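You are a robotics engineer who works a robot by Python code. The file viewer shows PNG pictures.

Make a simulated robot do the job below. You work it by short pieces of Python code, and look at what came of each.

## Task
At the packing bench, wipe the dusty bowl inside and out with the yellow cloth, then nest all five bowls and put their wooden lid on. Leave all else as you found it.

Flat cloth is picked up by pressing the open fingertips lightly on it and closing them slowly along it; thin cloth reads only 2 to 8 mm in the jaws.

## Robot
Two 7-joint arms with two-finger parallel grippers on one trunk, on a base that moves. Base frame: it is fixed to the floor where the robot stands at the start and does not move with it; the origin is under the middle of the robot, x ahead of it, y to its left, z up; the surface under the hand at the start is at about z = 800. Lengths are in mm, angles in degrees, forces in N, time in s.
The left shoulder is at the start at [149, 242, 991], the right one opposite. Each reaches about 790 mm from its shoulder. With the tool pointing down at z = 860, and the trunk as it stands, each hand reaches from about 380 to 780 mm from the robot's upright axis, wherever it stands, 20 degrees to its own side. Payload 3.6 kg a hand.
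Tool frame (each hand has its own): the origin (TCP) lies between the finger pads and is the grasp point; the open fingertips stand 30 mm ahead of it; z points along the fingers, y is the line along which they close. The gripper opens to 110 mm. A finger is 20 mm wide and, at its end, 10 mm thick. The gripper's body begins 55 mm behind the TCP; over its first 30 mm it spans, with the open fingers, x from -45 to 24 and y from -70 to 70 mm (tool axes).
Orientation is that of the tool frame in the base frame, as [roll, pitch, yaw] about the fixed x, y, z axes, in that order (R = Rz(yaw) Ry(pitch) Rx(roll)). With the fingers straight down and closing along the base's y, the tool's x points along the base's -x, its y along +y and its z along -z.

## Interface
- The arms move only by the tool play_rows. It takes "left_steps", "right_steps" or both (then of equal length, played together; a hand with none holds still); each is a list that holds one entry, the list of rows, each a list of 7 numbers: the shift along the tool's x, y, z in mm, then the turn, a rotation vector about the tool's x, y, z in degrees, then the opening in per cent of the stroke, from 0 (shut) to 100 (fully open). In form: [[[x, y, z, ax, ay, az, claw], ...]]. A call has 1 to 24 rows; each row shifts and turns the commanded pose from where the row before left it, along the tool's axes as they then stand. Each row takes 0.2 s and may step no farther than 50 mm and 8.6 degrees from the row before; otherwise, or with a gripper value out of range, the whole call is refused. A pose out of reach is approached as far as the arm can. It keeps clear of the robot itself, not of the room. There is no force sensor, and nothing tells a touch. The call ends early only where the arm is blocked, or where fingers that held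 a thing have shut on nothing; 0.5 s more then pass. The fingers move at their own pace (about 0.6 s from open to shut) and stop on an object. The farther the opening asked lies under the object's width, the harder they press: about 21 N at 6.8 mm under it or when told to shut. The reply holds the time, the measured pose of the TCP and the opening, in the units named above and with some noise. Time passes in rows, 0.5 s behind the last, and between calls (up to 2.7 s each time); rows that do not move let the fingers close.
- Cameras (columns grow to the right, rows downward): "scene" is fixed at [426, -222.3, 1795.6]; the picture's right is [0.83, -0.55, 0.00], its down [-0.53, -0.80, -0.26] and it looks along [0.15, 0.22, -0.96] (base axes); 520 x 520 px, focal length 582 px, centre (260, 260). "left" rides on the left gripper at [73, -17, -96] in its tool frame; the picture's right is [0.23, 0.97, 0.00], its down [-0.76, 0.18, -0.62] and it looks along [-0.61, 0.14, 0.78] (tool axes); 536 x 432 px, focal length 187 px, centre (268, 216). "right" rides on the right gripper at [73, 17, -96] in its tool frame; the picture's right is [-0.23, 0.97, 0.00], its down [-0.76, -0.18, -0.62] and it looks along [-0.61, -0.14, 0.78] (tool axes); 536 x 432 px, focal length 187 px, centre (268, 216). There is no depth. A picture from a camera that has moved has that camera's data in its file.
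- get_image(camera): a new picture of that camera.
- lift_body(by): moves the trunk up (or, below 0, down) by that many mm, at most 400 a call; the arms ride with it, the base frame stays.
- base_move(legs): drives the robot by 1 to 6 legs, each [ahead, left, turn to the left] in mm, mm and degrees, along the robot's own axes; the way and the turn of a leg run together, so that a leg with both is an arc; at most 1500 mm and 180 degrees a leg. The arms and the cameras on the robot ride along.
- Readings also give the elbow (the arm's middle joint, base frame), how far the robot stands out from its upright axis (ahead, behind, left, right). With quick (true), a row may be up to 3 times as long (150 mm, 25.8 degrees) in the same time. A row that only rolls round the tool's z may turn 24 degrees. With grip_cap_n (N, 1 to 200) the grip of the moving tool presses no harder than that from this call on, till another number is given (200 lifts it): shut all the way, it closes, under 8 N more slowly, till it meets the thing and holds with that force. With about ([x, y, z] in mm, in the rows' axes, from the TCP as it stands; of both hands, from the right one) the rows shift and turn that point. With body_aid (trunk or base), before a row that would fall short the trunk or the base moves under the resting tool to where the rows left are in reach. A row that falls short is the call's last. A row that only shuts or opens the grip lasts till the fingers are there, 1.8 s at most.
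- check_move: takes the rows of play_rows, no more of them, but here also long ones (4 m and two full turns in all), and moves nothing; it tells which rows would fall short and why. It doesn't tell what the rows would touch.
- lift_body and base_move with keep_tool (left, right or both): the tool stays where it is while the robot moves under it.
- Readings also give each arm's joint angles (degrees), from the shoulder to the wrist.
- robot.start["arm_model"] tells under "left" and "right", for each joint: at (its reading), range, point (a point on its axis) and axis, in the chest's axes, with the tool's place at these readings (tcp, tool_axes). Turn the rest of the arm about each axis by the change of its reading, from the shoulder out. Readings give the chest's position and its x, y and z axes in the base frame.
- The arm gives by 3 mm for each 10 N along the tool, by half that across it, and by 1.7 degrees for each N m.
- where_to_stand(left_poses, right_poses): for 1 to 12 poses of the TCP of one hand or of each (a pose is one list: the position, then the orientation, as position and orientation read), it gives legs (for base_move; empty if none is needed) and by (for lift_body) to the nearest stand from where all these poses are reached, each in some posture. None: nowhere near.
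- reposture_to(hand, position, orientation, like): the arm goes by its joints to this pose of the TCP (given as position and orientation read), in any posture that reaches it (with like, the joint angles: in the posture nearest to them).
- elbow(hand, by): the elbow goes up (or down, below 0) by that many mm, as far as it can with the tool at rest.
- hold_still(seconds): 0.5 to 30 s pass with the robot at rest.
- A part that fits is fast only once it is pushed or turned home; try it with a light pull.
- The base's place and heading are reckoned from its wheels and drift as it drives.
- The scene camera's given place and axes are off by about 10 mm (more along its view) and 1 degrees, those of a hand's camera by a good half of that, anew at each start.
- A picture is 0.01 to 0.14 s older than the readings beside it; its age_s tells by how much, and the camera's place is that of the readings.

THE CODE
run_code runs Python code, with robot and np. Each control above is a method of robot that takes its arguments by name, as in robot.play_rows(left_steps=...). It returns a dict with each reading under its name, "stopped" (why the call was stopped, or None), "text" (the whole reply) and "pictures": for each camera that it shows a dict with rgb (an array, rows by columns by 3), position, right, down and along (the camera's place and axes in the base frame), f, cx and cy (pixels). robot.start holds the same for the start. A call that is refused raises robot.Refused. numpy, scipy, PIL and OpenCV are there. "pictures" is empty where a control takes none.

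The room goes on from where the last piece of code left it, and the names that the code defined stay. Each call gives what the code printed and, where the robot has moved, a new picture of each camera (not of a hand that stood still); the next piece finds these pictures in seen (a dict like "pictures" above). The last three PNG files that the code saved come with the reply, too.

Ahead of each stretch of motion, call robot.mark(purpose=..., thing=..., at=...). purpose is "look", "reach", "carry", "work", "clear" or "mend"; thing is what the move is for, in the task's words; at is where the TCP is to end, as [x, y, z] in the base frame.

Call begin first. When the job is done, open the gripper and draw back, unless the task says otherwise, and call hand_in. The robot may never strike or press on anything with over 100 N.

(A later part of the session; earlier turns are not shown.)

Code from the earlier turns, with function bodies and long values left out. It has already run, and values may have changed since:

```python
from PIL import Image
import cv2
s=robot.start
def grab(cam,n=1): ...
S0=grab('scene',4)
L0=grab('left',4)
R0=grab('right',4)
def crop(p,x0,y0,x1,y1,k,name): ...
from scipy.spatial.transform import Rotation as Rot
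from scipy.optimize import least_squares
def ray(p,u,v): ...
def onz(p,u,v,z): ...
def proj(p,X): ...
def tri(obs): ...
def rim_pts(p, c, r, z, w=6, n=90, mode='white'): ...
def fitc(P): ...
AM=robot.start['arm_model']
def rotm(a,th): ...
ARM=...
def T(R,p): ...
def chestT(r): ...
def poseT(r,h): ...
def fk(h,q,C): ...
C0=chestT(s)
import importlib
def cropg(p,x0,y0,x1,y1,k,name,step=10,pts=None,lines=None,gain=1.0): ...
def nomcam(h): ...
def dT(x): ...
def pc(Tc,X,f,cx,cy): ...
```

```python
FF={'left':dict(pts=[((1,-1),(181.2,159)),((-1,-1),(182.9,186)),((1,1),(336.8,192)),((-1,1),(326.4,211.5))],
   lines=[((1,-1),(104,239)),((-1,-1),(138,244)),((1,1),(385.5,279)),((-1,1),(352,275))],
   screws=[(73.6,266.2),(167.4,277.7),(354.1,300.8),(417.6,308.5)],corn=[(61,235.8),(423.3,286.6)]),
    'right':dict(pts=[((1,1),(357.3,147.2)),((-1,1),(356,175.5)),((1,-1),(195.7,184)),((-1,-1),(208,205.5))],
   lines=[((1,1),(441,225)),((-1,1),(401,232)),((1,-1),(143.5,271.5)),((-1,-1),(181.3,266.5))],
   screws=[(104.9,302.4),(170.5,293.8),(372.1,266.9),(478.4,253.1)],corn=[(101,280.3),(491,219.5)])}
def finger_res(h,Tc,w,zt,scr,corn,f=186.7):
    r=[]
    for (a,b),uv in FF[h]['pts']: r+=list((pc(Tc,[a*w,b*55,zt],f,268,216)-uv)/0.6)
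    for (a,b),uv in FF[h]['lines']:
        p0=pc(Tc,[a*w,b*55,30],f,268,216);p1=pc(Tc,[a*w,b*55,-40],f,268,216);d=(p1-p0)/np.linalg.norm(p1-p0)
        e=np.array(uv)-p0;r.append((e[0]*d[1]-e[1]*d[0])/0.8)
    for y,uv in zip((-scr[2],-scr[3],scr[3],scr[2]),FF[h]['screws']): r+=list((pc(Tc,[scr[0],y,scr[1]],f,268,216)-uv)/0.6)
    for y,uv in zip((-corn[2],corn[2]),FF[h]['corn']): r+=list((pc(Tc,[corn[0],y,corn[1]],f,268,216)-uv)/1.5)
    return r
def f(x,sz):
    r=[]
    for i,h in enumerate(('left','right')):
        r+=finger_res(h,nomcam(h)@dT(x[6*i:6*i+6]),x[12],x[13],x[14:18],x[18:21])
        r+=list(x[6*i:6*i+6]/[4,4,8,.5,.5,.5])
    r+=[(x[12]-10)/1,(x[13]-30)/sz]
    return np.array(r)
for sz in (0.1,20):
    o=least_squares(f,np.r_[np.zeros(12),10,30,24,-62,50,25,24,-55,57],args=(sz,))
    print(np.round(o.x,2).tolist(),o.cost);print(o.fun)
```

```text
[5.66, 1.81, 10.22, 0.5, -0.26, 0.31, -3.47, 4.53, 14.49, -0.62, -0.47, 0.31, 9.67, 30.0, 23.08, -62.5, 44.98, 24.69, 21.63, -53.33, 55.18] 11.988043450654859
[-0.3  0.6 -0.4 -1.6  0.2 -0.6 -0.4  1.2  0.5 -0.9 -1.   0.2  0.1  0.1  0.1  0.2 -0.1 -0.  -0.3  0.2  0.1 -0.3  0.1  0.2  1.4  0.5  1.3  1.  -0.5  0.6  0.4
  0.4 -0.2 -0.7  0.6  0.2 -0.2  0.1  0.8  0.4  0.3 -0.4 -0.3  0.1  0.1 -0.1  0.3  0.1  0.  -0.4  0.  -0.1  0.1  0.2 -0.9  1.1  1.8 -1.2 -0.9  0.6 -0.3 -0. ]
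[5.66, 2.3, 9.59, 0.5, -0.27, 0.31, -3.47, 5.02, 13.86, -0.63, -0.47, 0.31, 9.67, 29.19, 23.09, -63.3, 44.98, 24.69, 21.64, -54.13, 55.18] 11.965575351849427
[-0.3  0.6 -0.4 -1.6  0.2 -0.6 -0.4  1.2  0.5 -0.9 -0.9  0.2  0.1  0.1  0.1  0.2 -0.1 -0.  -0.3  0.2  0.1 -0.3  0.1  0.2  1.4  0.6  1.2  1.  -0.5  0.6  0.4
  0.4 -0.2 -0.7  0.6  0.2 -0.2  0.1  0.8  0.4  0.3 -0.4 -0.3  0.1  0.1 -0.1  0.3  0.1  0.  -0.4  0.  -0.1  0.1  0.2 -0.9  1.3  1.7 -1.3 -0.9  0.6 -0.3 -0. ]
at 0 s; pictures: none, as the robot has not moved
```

```python
o=least_squares(f,np.r_[np.zeros(12),10,30,24,-62,50,25,24,-55,57],args=(0.1,));XF=o.x.copy()
def Rz(a): return Rot.from_euler('z',a,degrees=True).as_matrix()
def Rx(a): return Rot.from_euler('x',a,degrees=True).as_matrix()
def Ry(a): return Rot.from_euler('y',a,degrees=True).as_matrix()
DOWN=np.diag([-1.,1,-1])
inv=np.linalg.inv
def app(M,X): return np.asarray(X,float)@M[:3,:3].T+M[:3,3]
def ik(h,M,q,C,it=25):
    m=ARM[h];q=np.array(q,float);mid=(m['lo']+m['hi'])/2;half=(m['hi']-m['lo'])/2
    for k in range(it):
        F,Ps,As=fk(h,q,C)
        e=np.r_[(M[:3,3]-F[:3,3])/300,Rot.from_matrix(M[:3,:3]@F[:3,:3].T).as_rotvec()]
        J=np.r_[np.cross(As,F[:3,3]-Ps).T/300,As.T]
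        u=(q-mid)/half
        Ji=J.T@inv(J@J.T+1e-4*np.eye(6))
        dq=Ji@e
        if k<it-6: dq+=(np.eye(7)-Ji@J)@(-0.15*u**7-0.01*u)
        n=np.abs(dq).max()
        if n>0.15: dq*=0.15/n
        q=np.clip(q+np.degrees(dq),m['lo'],m['hi'])
    F,Ps,As=fk(h,q,C)
    return q,np.linalg.norm(M[:3,3]-F[:3,3]),np.degrees(Rot.from_matrix(M[:3,:3]@F[:3,:3].T).magnitude()),Ps[3]
def lerp(A,B,t):
    rv=Rot.from_matrix(A[:3,:3].T@B[:3,:3]).as_rotvec()
    return T(A[:3,:3]@Rot.from_rotvec(rv*t).as_matrix(),A[:3,3]*(1-t)+B[:3,3]*t)
def dist(A,B): return np.linalg.norm(A[:3,3]-B[:3,3]),np.degrees(Rot.from_matrix(A[:3,:3].T@B[:3,:3]).magnitude())
def simul(h,q,C,way,verbose=True):
    A=fk(h,q,C)[0]
    for name,B in way:
        d,a=dist(A,B);n=int(max(d/30,a/8))+1;w=0
        for i in range(n):
            q,e1,e2,el=ik(h,lerp(A,B,(i+1)/n),q,C,14);w=max(w,e1,e2)
        if verbose: print(name,np.round(q),'err %.1f'%w,'elbow',np.round(el))
        A=B
    return q
def rimgrip(c,r,az,tilt,over,inner=+1):
    # c: rim centre; az: where on the rim; inner=+1: tool +y is the inner finger
    er=np.array([np.cos(np.radians(az)),np.sin(np.radians(az)),0]);ez=np.array([0,0,1.]);t=np.radians(tilt)
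    z=-ez*np.cos(t)-er*np.sin(t);y=inner*(-er*np.cos(t)+ez*np.sin(t));x=np.cross(y,z)
    return T(np.stack([x,y,z],1),np.array(c)+r*er+z*(over-30))
C1=T(np.eye(3),[130,120,0])@C0
Wc=np.array([640,120,855.])
G=inv(T(np.eye(3),Wc))@rimgrip(Wc,60,-90,25,30)
air=lambda roll,pitch=90,c=(640,120,1090):T(Rx(pitch)@Rz(roll),c)@G
way=[('blue',rimgrip([800,5,855],60,-140,25,30)),('W',rimgrip(Wc,60,-90,25,30)),('air0',air(0)),('air60',air(60)),('air120',air(120)),('air0',air(0)),('air-60',air(-60)),('air-120',air(-120)),('air0',air(0)),('W',rimgrip(Wc,60,-90,25,30)),('W-30',rimgrip(Wc,60,-30,25,30)),('W-150',rimgrip(Wc,60,-150,25,30)),('W-200',rimgrip(Wc,60,-200,25,30)),
('green',rimgrip([743,-174,864],71,-150,25,30)),('nest',rimgrip([835,210,872],71,-150,25,30)),('red',rimgrip([440,-300,850],48,-60,25,30)),('nest',rimgrip([835,210,872],48,-120,25,30)),('lid',T(Ry(-20)@DOWN,[595,-305,860])),('lidon',T(Rz(30)@Ry(-20)@DOWN,[835,210,920]))]
q=simul('right',s['right_joint angles'],C1,way)
print()
way=[('cloth',T(DOWN,[515,55,835])),('up',T(DOWN,[560,200,950]))]+[('in%d'%a,T(Rx(-20)@Rz(a)@DOWN,[640,130,845])) for a in (0,-60,-120,-180,-90,0,30)]+[('out%d'%a,T(Rx(-a)@DOWN,[640,120+90*np.sin(np.radians(a)),1090+90*np.cos(np.radians(a))])) for a in (20,50,90)]+[('outb%d'%a,T(Rx(-a)@Rz(-90)@DOWN,[640,120+90*np.sin(np.radians(a)),1090+90*np.cos(np.radians(a))])) for a in (20,50,90)]
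q=simul('left',s['left_joint angles'],C1,way)
```

```text
blue [ 116.   44.  -90.  104. -118.   82.  -92.] err 0.0 elbow [ 522. -319. 1012.]
W [ 117.   38.  -90.  114. -101.   80. -128.] err 0.0 elbow [ 541. -292. 1016.]
air0 [  58.   19.  -29.  116.  -72.   44. -152.] err 0.0 elbow [ 479. -208.  766.]
air60 [  76.    3.  -17.   83.  -89.   96. -172.] err 56.1 elbow [ 551. -131.  836.]
air120 [ 101.   11.  -32.   72.  -92.  108. -172.] err 111.6 elbow [ 588. -166.  963.]
air0 [  54.    9.  -20.  116.  -87.   56. -149.] err 100.7 elbow [ 468. -162.  744.]
air-60 [  60.   17.  -27.  142. -145.   59.  -30.] err 0.0 elbow [ 489. -201.  773.]
air-120 [ 101.   30.  -38.  131. -127.   76.   39.] err 0.0 elbow [ 558. -261.  964.]
air0 [ 103.   44.  -88.  116. -121.  -36.  -43.] err 0.0 elbow [ 522. -317.  957.]
W [ 166.    8. -147.  114. -164.  -33.   20.] err 53.0 elbow [ 478. -152. 1232.]
W-30 [ 146.   -0. -146.   74. -163.  -84.   -7.] err 46.5 elbow [ 549. -103. 1150.]
W-150 [ 170.  -16. -146.  135. -128.   -6.   50.] err 118.0 elbow [ 453.  -22. 1232.]
W-200 [ 170.  -23. -137.  114. -164.  -38.  172.] err 178.4 elbow [ 442.   18. 1219.]
green [ 170.   45. -147.  118. -164.  -55.   87.] err 267.2 elbow [ 420. -332. 1177.]
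nest [ 162.  -22. -147.   81. -164.  -35.   97.] err 235.0 elbow [ 476.   11. 1195.]
red [ 160.  110. -119.  116. -164. -164.   70.] err 172.1 elbow [ 235. -424.  920.]
nest [ 147.  -12. -147.   64. -164.  -50.   66.] err 153.2 elbow [ 537.  -41. 1150.]
lid [ 170.   87. -134.  107. -164. -118.   70.] err 261.5 elbow [ 317. -432. 1015.]
lidon [ 140.  -23. -147.   32. -164.  -76.   26.] err 219.3 elbow [ 536.   15. 1107.]

cloth [131.  -0. -99. 111. 132. -89. 134.] err 0.0 elbow [ 574.  330. 1093.]
up [ 142.   29.  -93.  119.  153. -107.  122.] err 0.0 elbow [ 527.  488. 1136.]
in0 [112.  27. -85. 108. 122. -89. 108.] err 0.0 elbow [571. 475. 999.]
in-60 [ 104.   25.  -76.  108.  121. -100.   53.] err 0.0 elbow [572. 469. 962.]
in-120 [ 101.   25.  -72.  108.  121. -104.   -5.] err 0.0 elbow [571. 466. 948.]
in-180 [ 100.   24.  -70.  108.  121. -106.  -65.] err 0.0 elbow [571. 464. 941.]
in-90 [109.  26. -81. 108. 121. -93.  20.] err 0.0 elbow [572. 473. 984.]
in0 [112.  27. -85. 108. 122. -89. 108.] err 0.0 elbow [ 571.  475. 1000.]
in30 [116.  27. -90. 108. 122. -84. 136.] err 0.0 elbow [ 570.  476. 1017.]
out20 [ 147.   15.  -72.   67.  164. -136.  122.] err 38.1 elbow [ 525.  415. 1178.]
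out50 [ 120.   31.  -46.   93.  153. -108.  112.] err 13.4 elbow [ 551.  504. 1053.]
out90 [ 75.  30. -16. 114. 135. -77.  90.] err 0.0 elbow [517. 511. 853.]
outb20 [ 146.   15.  -70.   67.  164. -138.   33.] err 38.2 elbow [ 528.  414. 1175.]
outb50 [ 118.   29.  -43.   93.  152. -111.   25.] err 12.7 elbow [ 556.  497. 1046.]
outb90 [ 74.  26. -12. 114. 134. -82.   4.] err 0.0 elbow [522. 493. 843.]
at 0 s; pictures: none, as the robot has not moved
```

```python
VIEWS=[]
def snap(tag,r,cams=('scene','left','right'),n=3,stand=1):
    out={}
    for c in cams:
        p=grab(c,n);p.update(cam=c,tag=tag,r=r,stand=stand);VIEWS.append(p);out[c]=p
    return out
for c,p in (('scene',S0),('left',L0),('right',R0)):
    p.update(cam=c,tag='start',r=s,stand=0);VIEWS.append(p)
robot.mark(purpose='reach',thing='the yellow cloth and the dusty bowl',at=[466,213,968])
last=robot.base_move(legs=[[130,120,0]])
print(last['text'])
V1=snap('base',last)
```

```text
t: 2.7
left_position: [464.3, 213.3, 967.4]
left_orientation: [180.0, -0.1, -179.7]
left_opening: 110.0
left_joint angles: [154.1, 31.8, -90.9, 133.5, 161.7, -98.0, 128.1]
left_elbow: [480.6, 500.1, 1180.0]
right_position: [495.8, -68.7, 1065.4]
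right_orientation: [-180.0, -0.1, -179.9]
right_opening: 109.8
right_joint angles: [146.4, 46.7, -71.8, 121.4, -100.2, 143.5, -148.8]
right_elbow: [464.1, -331.1, 1133.5]
trunk travel left (down, up): [-112.0, 651.0]
robot x, y, heading: [132.3, 118.2, -0.0]
stands out: [428.0, 313.0, 440.0, 519.0]
chest position: [259.3, 119.1, 997.8]
chest axes: [[0.9316, 0.0016, -0.3634], [-0.0018, 1.0, -0.0002], [0.3634, 0.0008, 0.9316]]
at 3 s; pictures: scene, right, left
```

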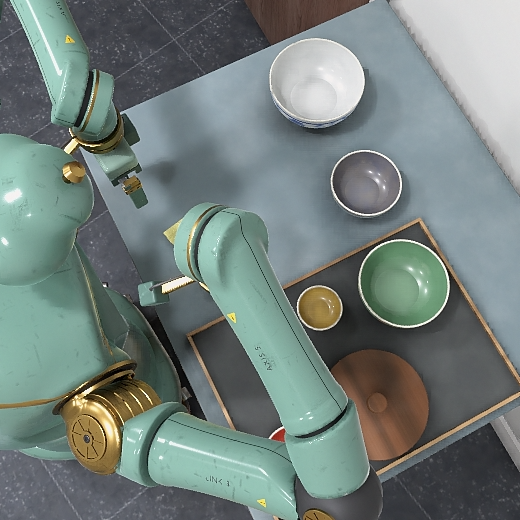

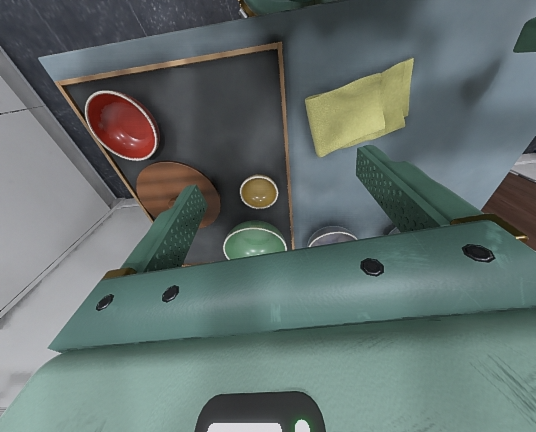

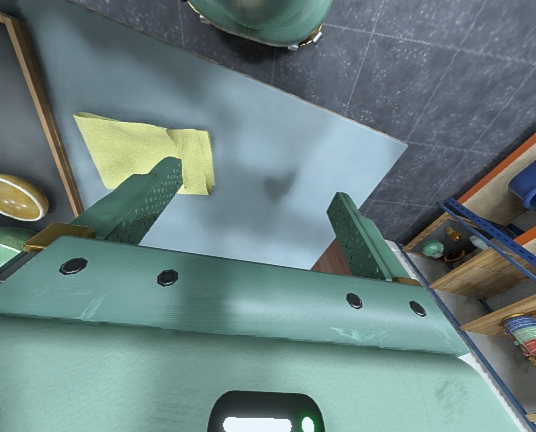

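```python
L1,R1,S1=V1['left'],V1['right'],V1['scene']
cropg(L1,0,0,240,270,6,'a.png',gain=1.1);cropg(R1,210,30,430,270,6.5,'b.png',gain=1.3);cropg(S0,150,190,280,350,10,'c.png')
```

```text
at 3 s; pictures: a.png, b.png, c.png
```

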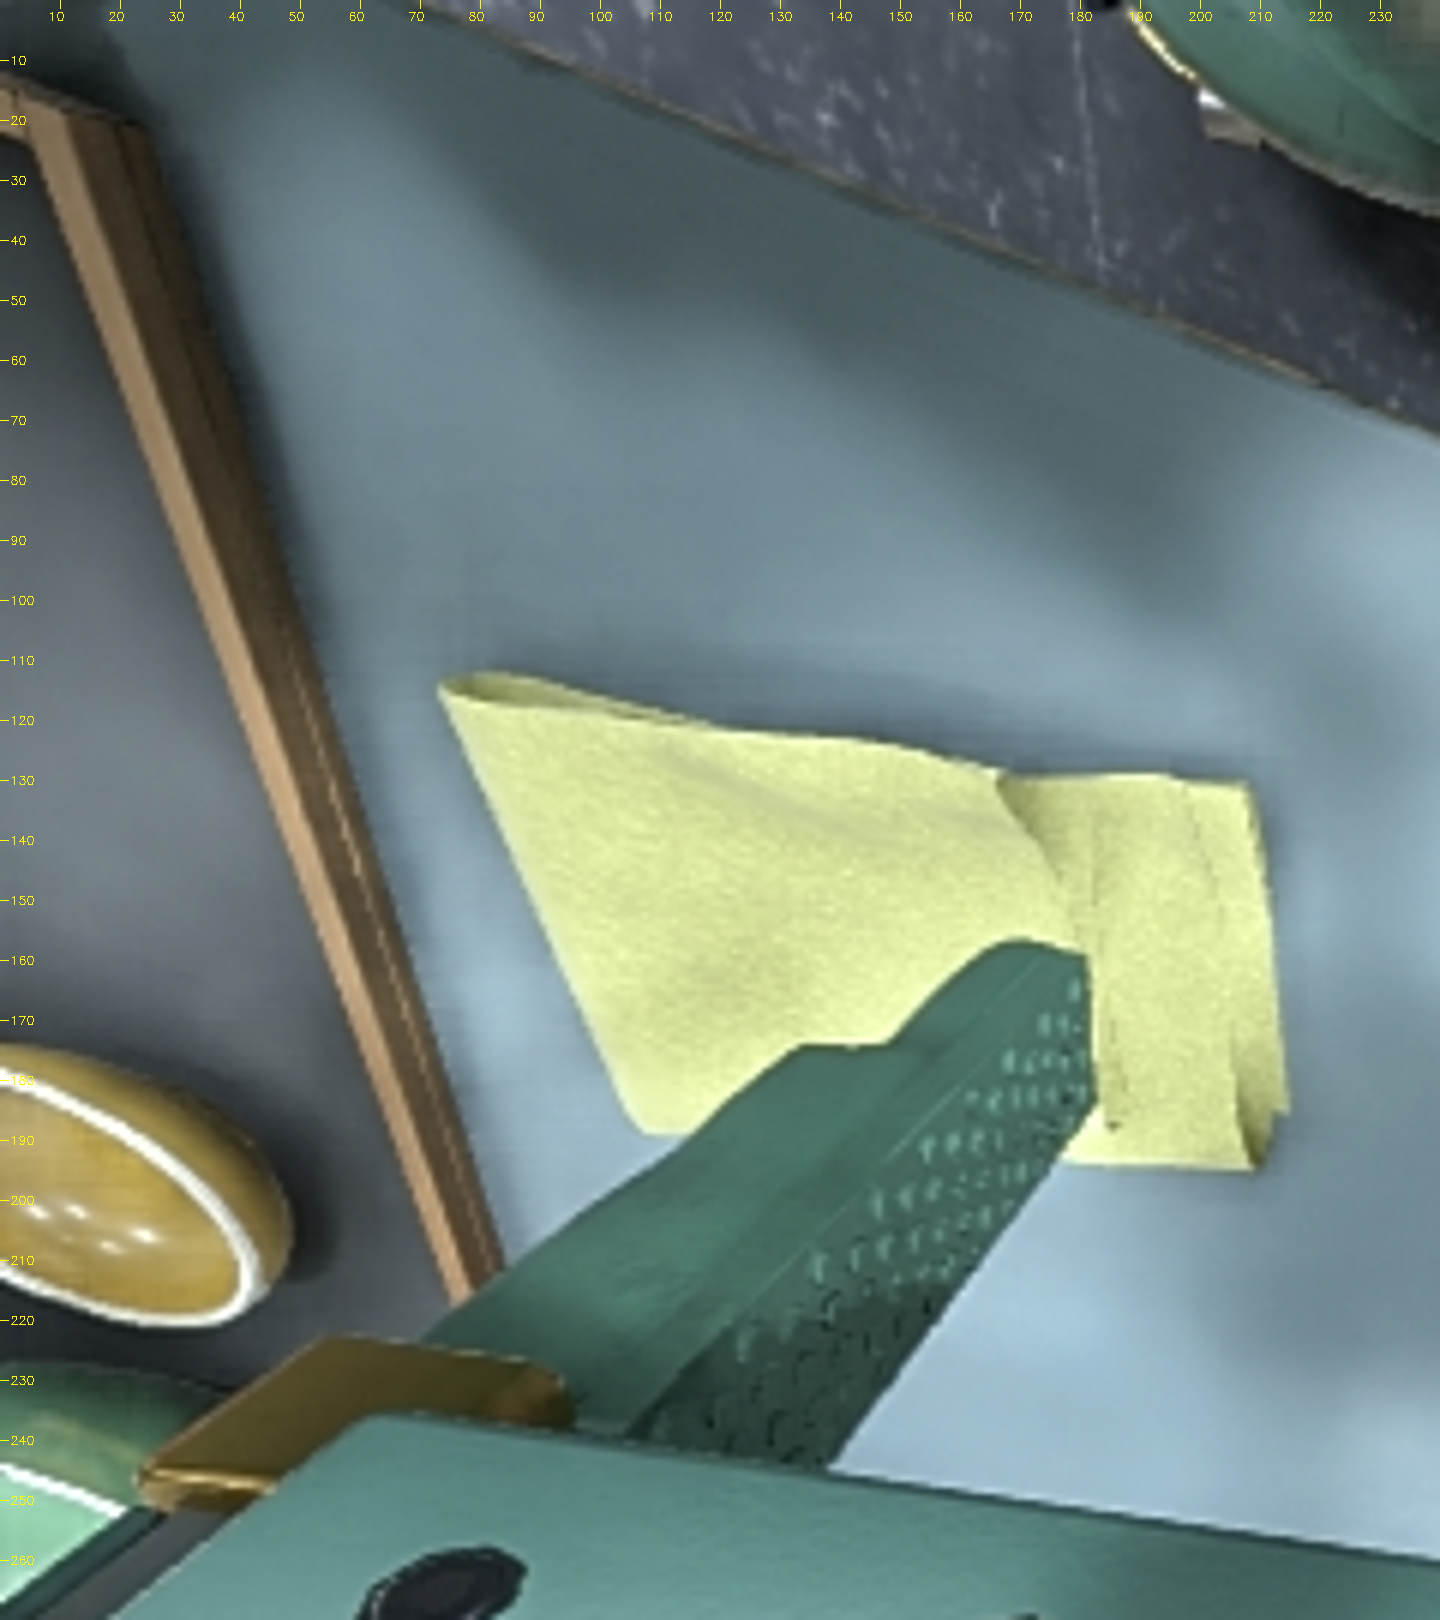

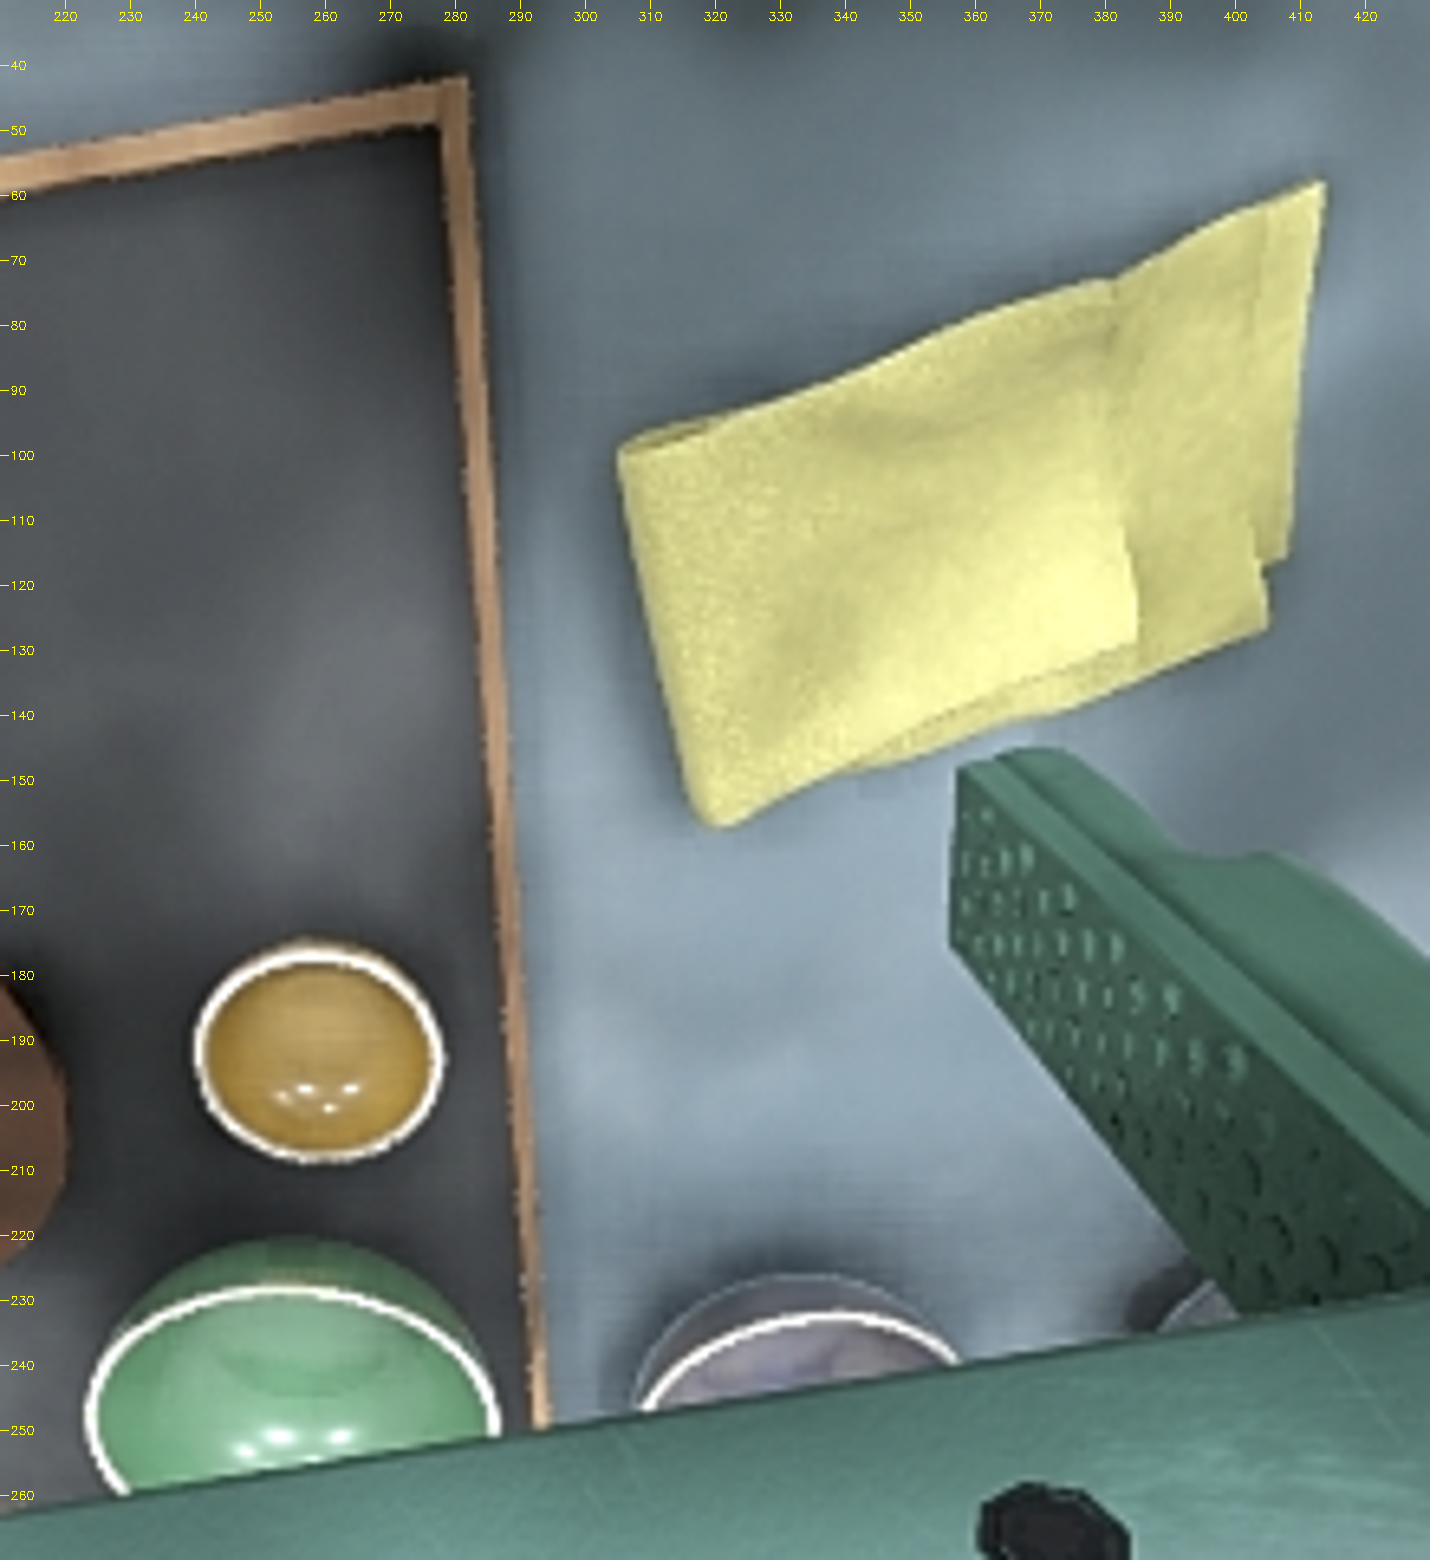

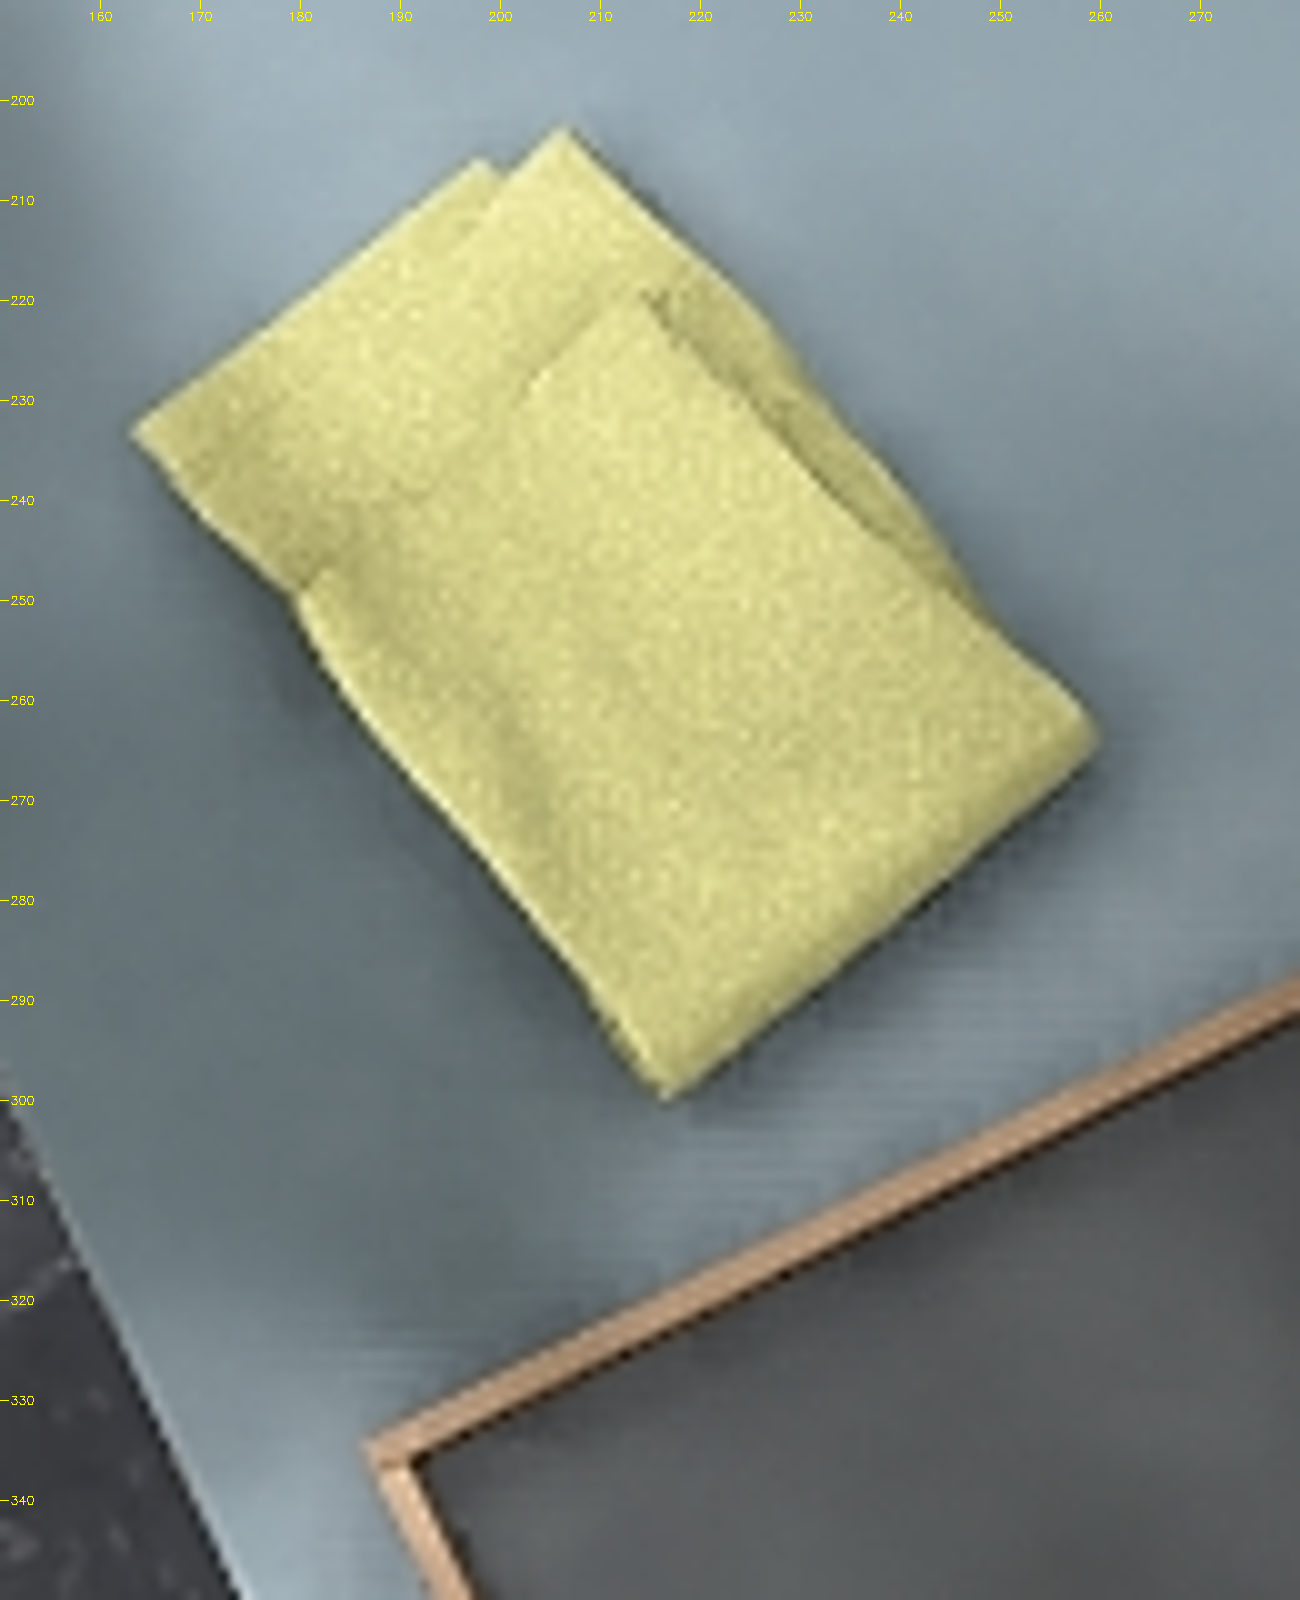

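```python
def camT(p): return T(Rot.from_matrix(np.array([p['right'],p['down'],p['along']]).T).as_matrix(),p['position'])
def toolT(r,h):
    return lerp(poseT(r,h),fk(h,r[h+'_joint angles'],chestT(r))[0],0.3)
for p in VIEWS:
    if p['cam']!='scene':
        A=inv(poseT(p['r'],p['cam']))@camT(p);B=inv(fk(p['cam'],p['r'][p['cam']+'_joint angles'],chestT(p['r']))[0])@camT(p)
        N=nomcam(p['cam'])
        print(p['cam'],A[:3,3],B[:3,3],np.round(Rot.from_matrix(N[:3,:3].T@A[:3,:3]).as_rotvec(degrees=True),2).tolist(),np.round(Rot.from_matrix(N[:3,:3].T@B[:3,:3]).as_rotvec(degrees=True),2).tolist())
I=[cropg(L1,390,130,420,160,12,None,5),cropg(S0,60,120,90,150,12,None,5),cropg(R1,25,42,55,72,12,None,5),cropg(R0,150,115,180,145,12,None,5)]
J=[cropg(R0,350,110,380,140,12,None,5),cropg(R0,455,115,485,145,12,None,5),cropg(R0,440,160,470,190,12,None,5),cropg(L0,255,210,285,240,12,None,5)]
Image.fromarray(np.vstack([np.hstack(I),np.hstack(J)])).save('a.png')
cropg(S1,40,50,280,320,6,'b.png')
cropg(R1,30,40,240,240,7,'c.png',gain=1.4)
```

```text
left [ 74.1 -17.2 -96.7] [ 72.9 -17.  -95.8] [-0.09, 0.21, 0.0] [-0.04, -0.03, -0.01]
right [ 73.   16.6 -94. ] [ 71.3  15.7 -94.1] [0.07, 0.06, 0.0] [0.08, 0.05, -0.01]
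left [ 72.6 -16.5 -97.2] [ 71.6 -16.5 -96.2] [0.03, -0.05, 0.15] [0.03, 0.05, -0.02]
right [ 73.6  17.9 -94.3] [ 71.9  18.2 -95.5] [-0.09, 0.01, 0.09] [-0.05, 0.07, 0.09]
at 3 s; pictures: a.png, b.png, c.png
```

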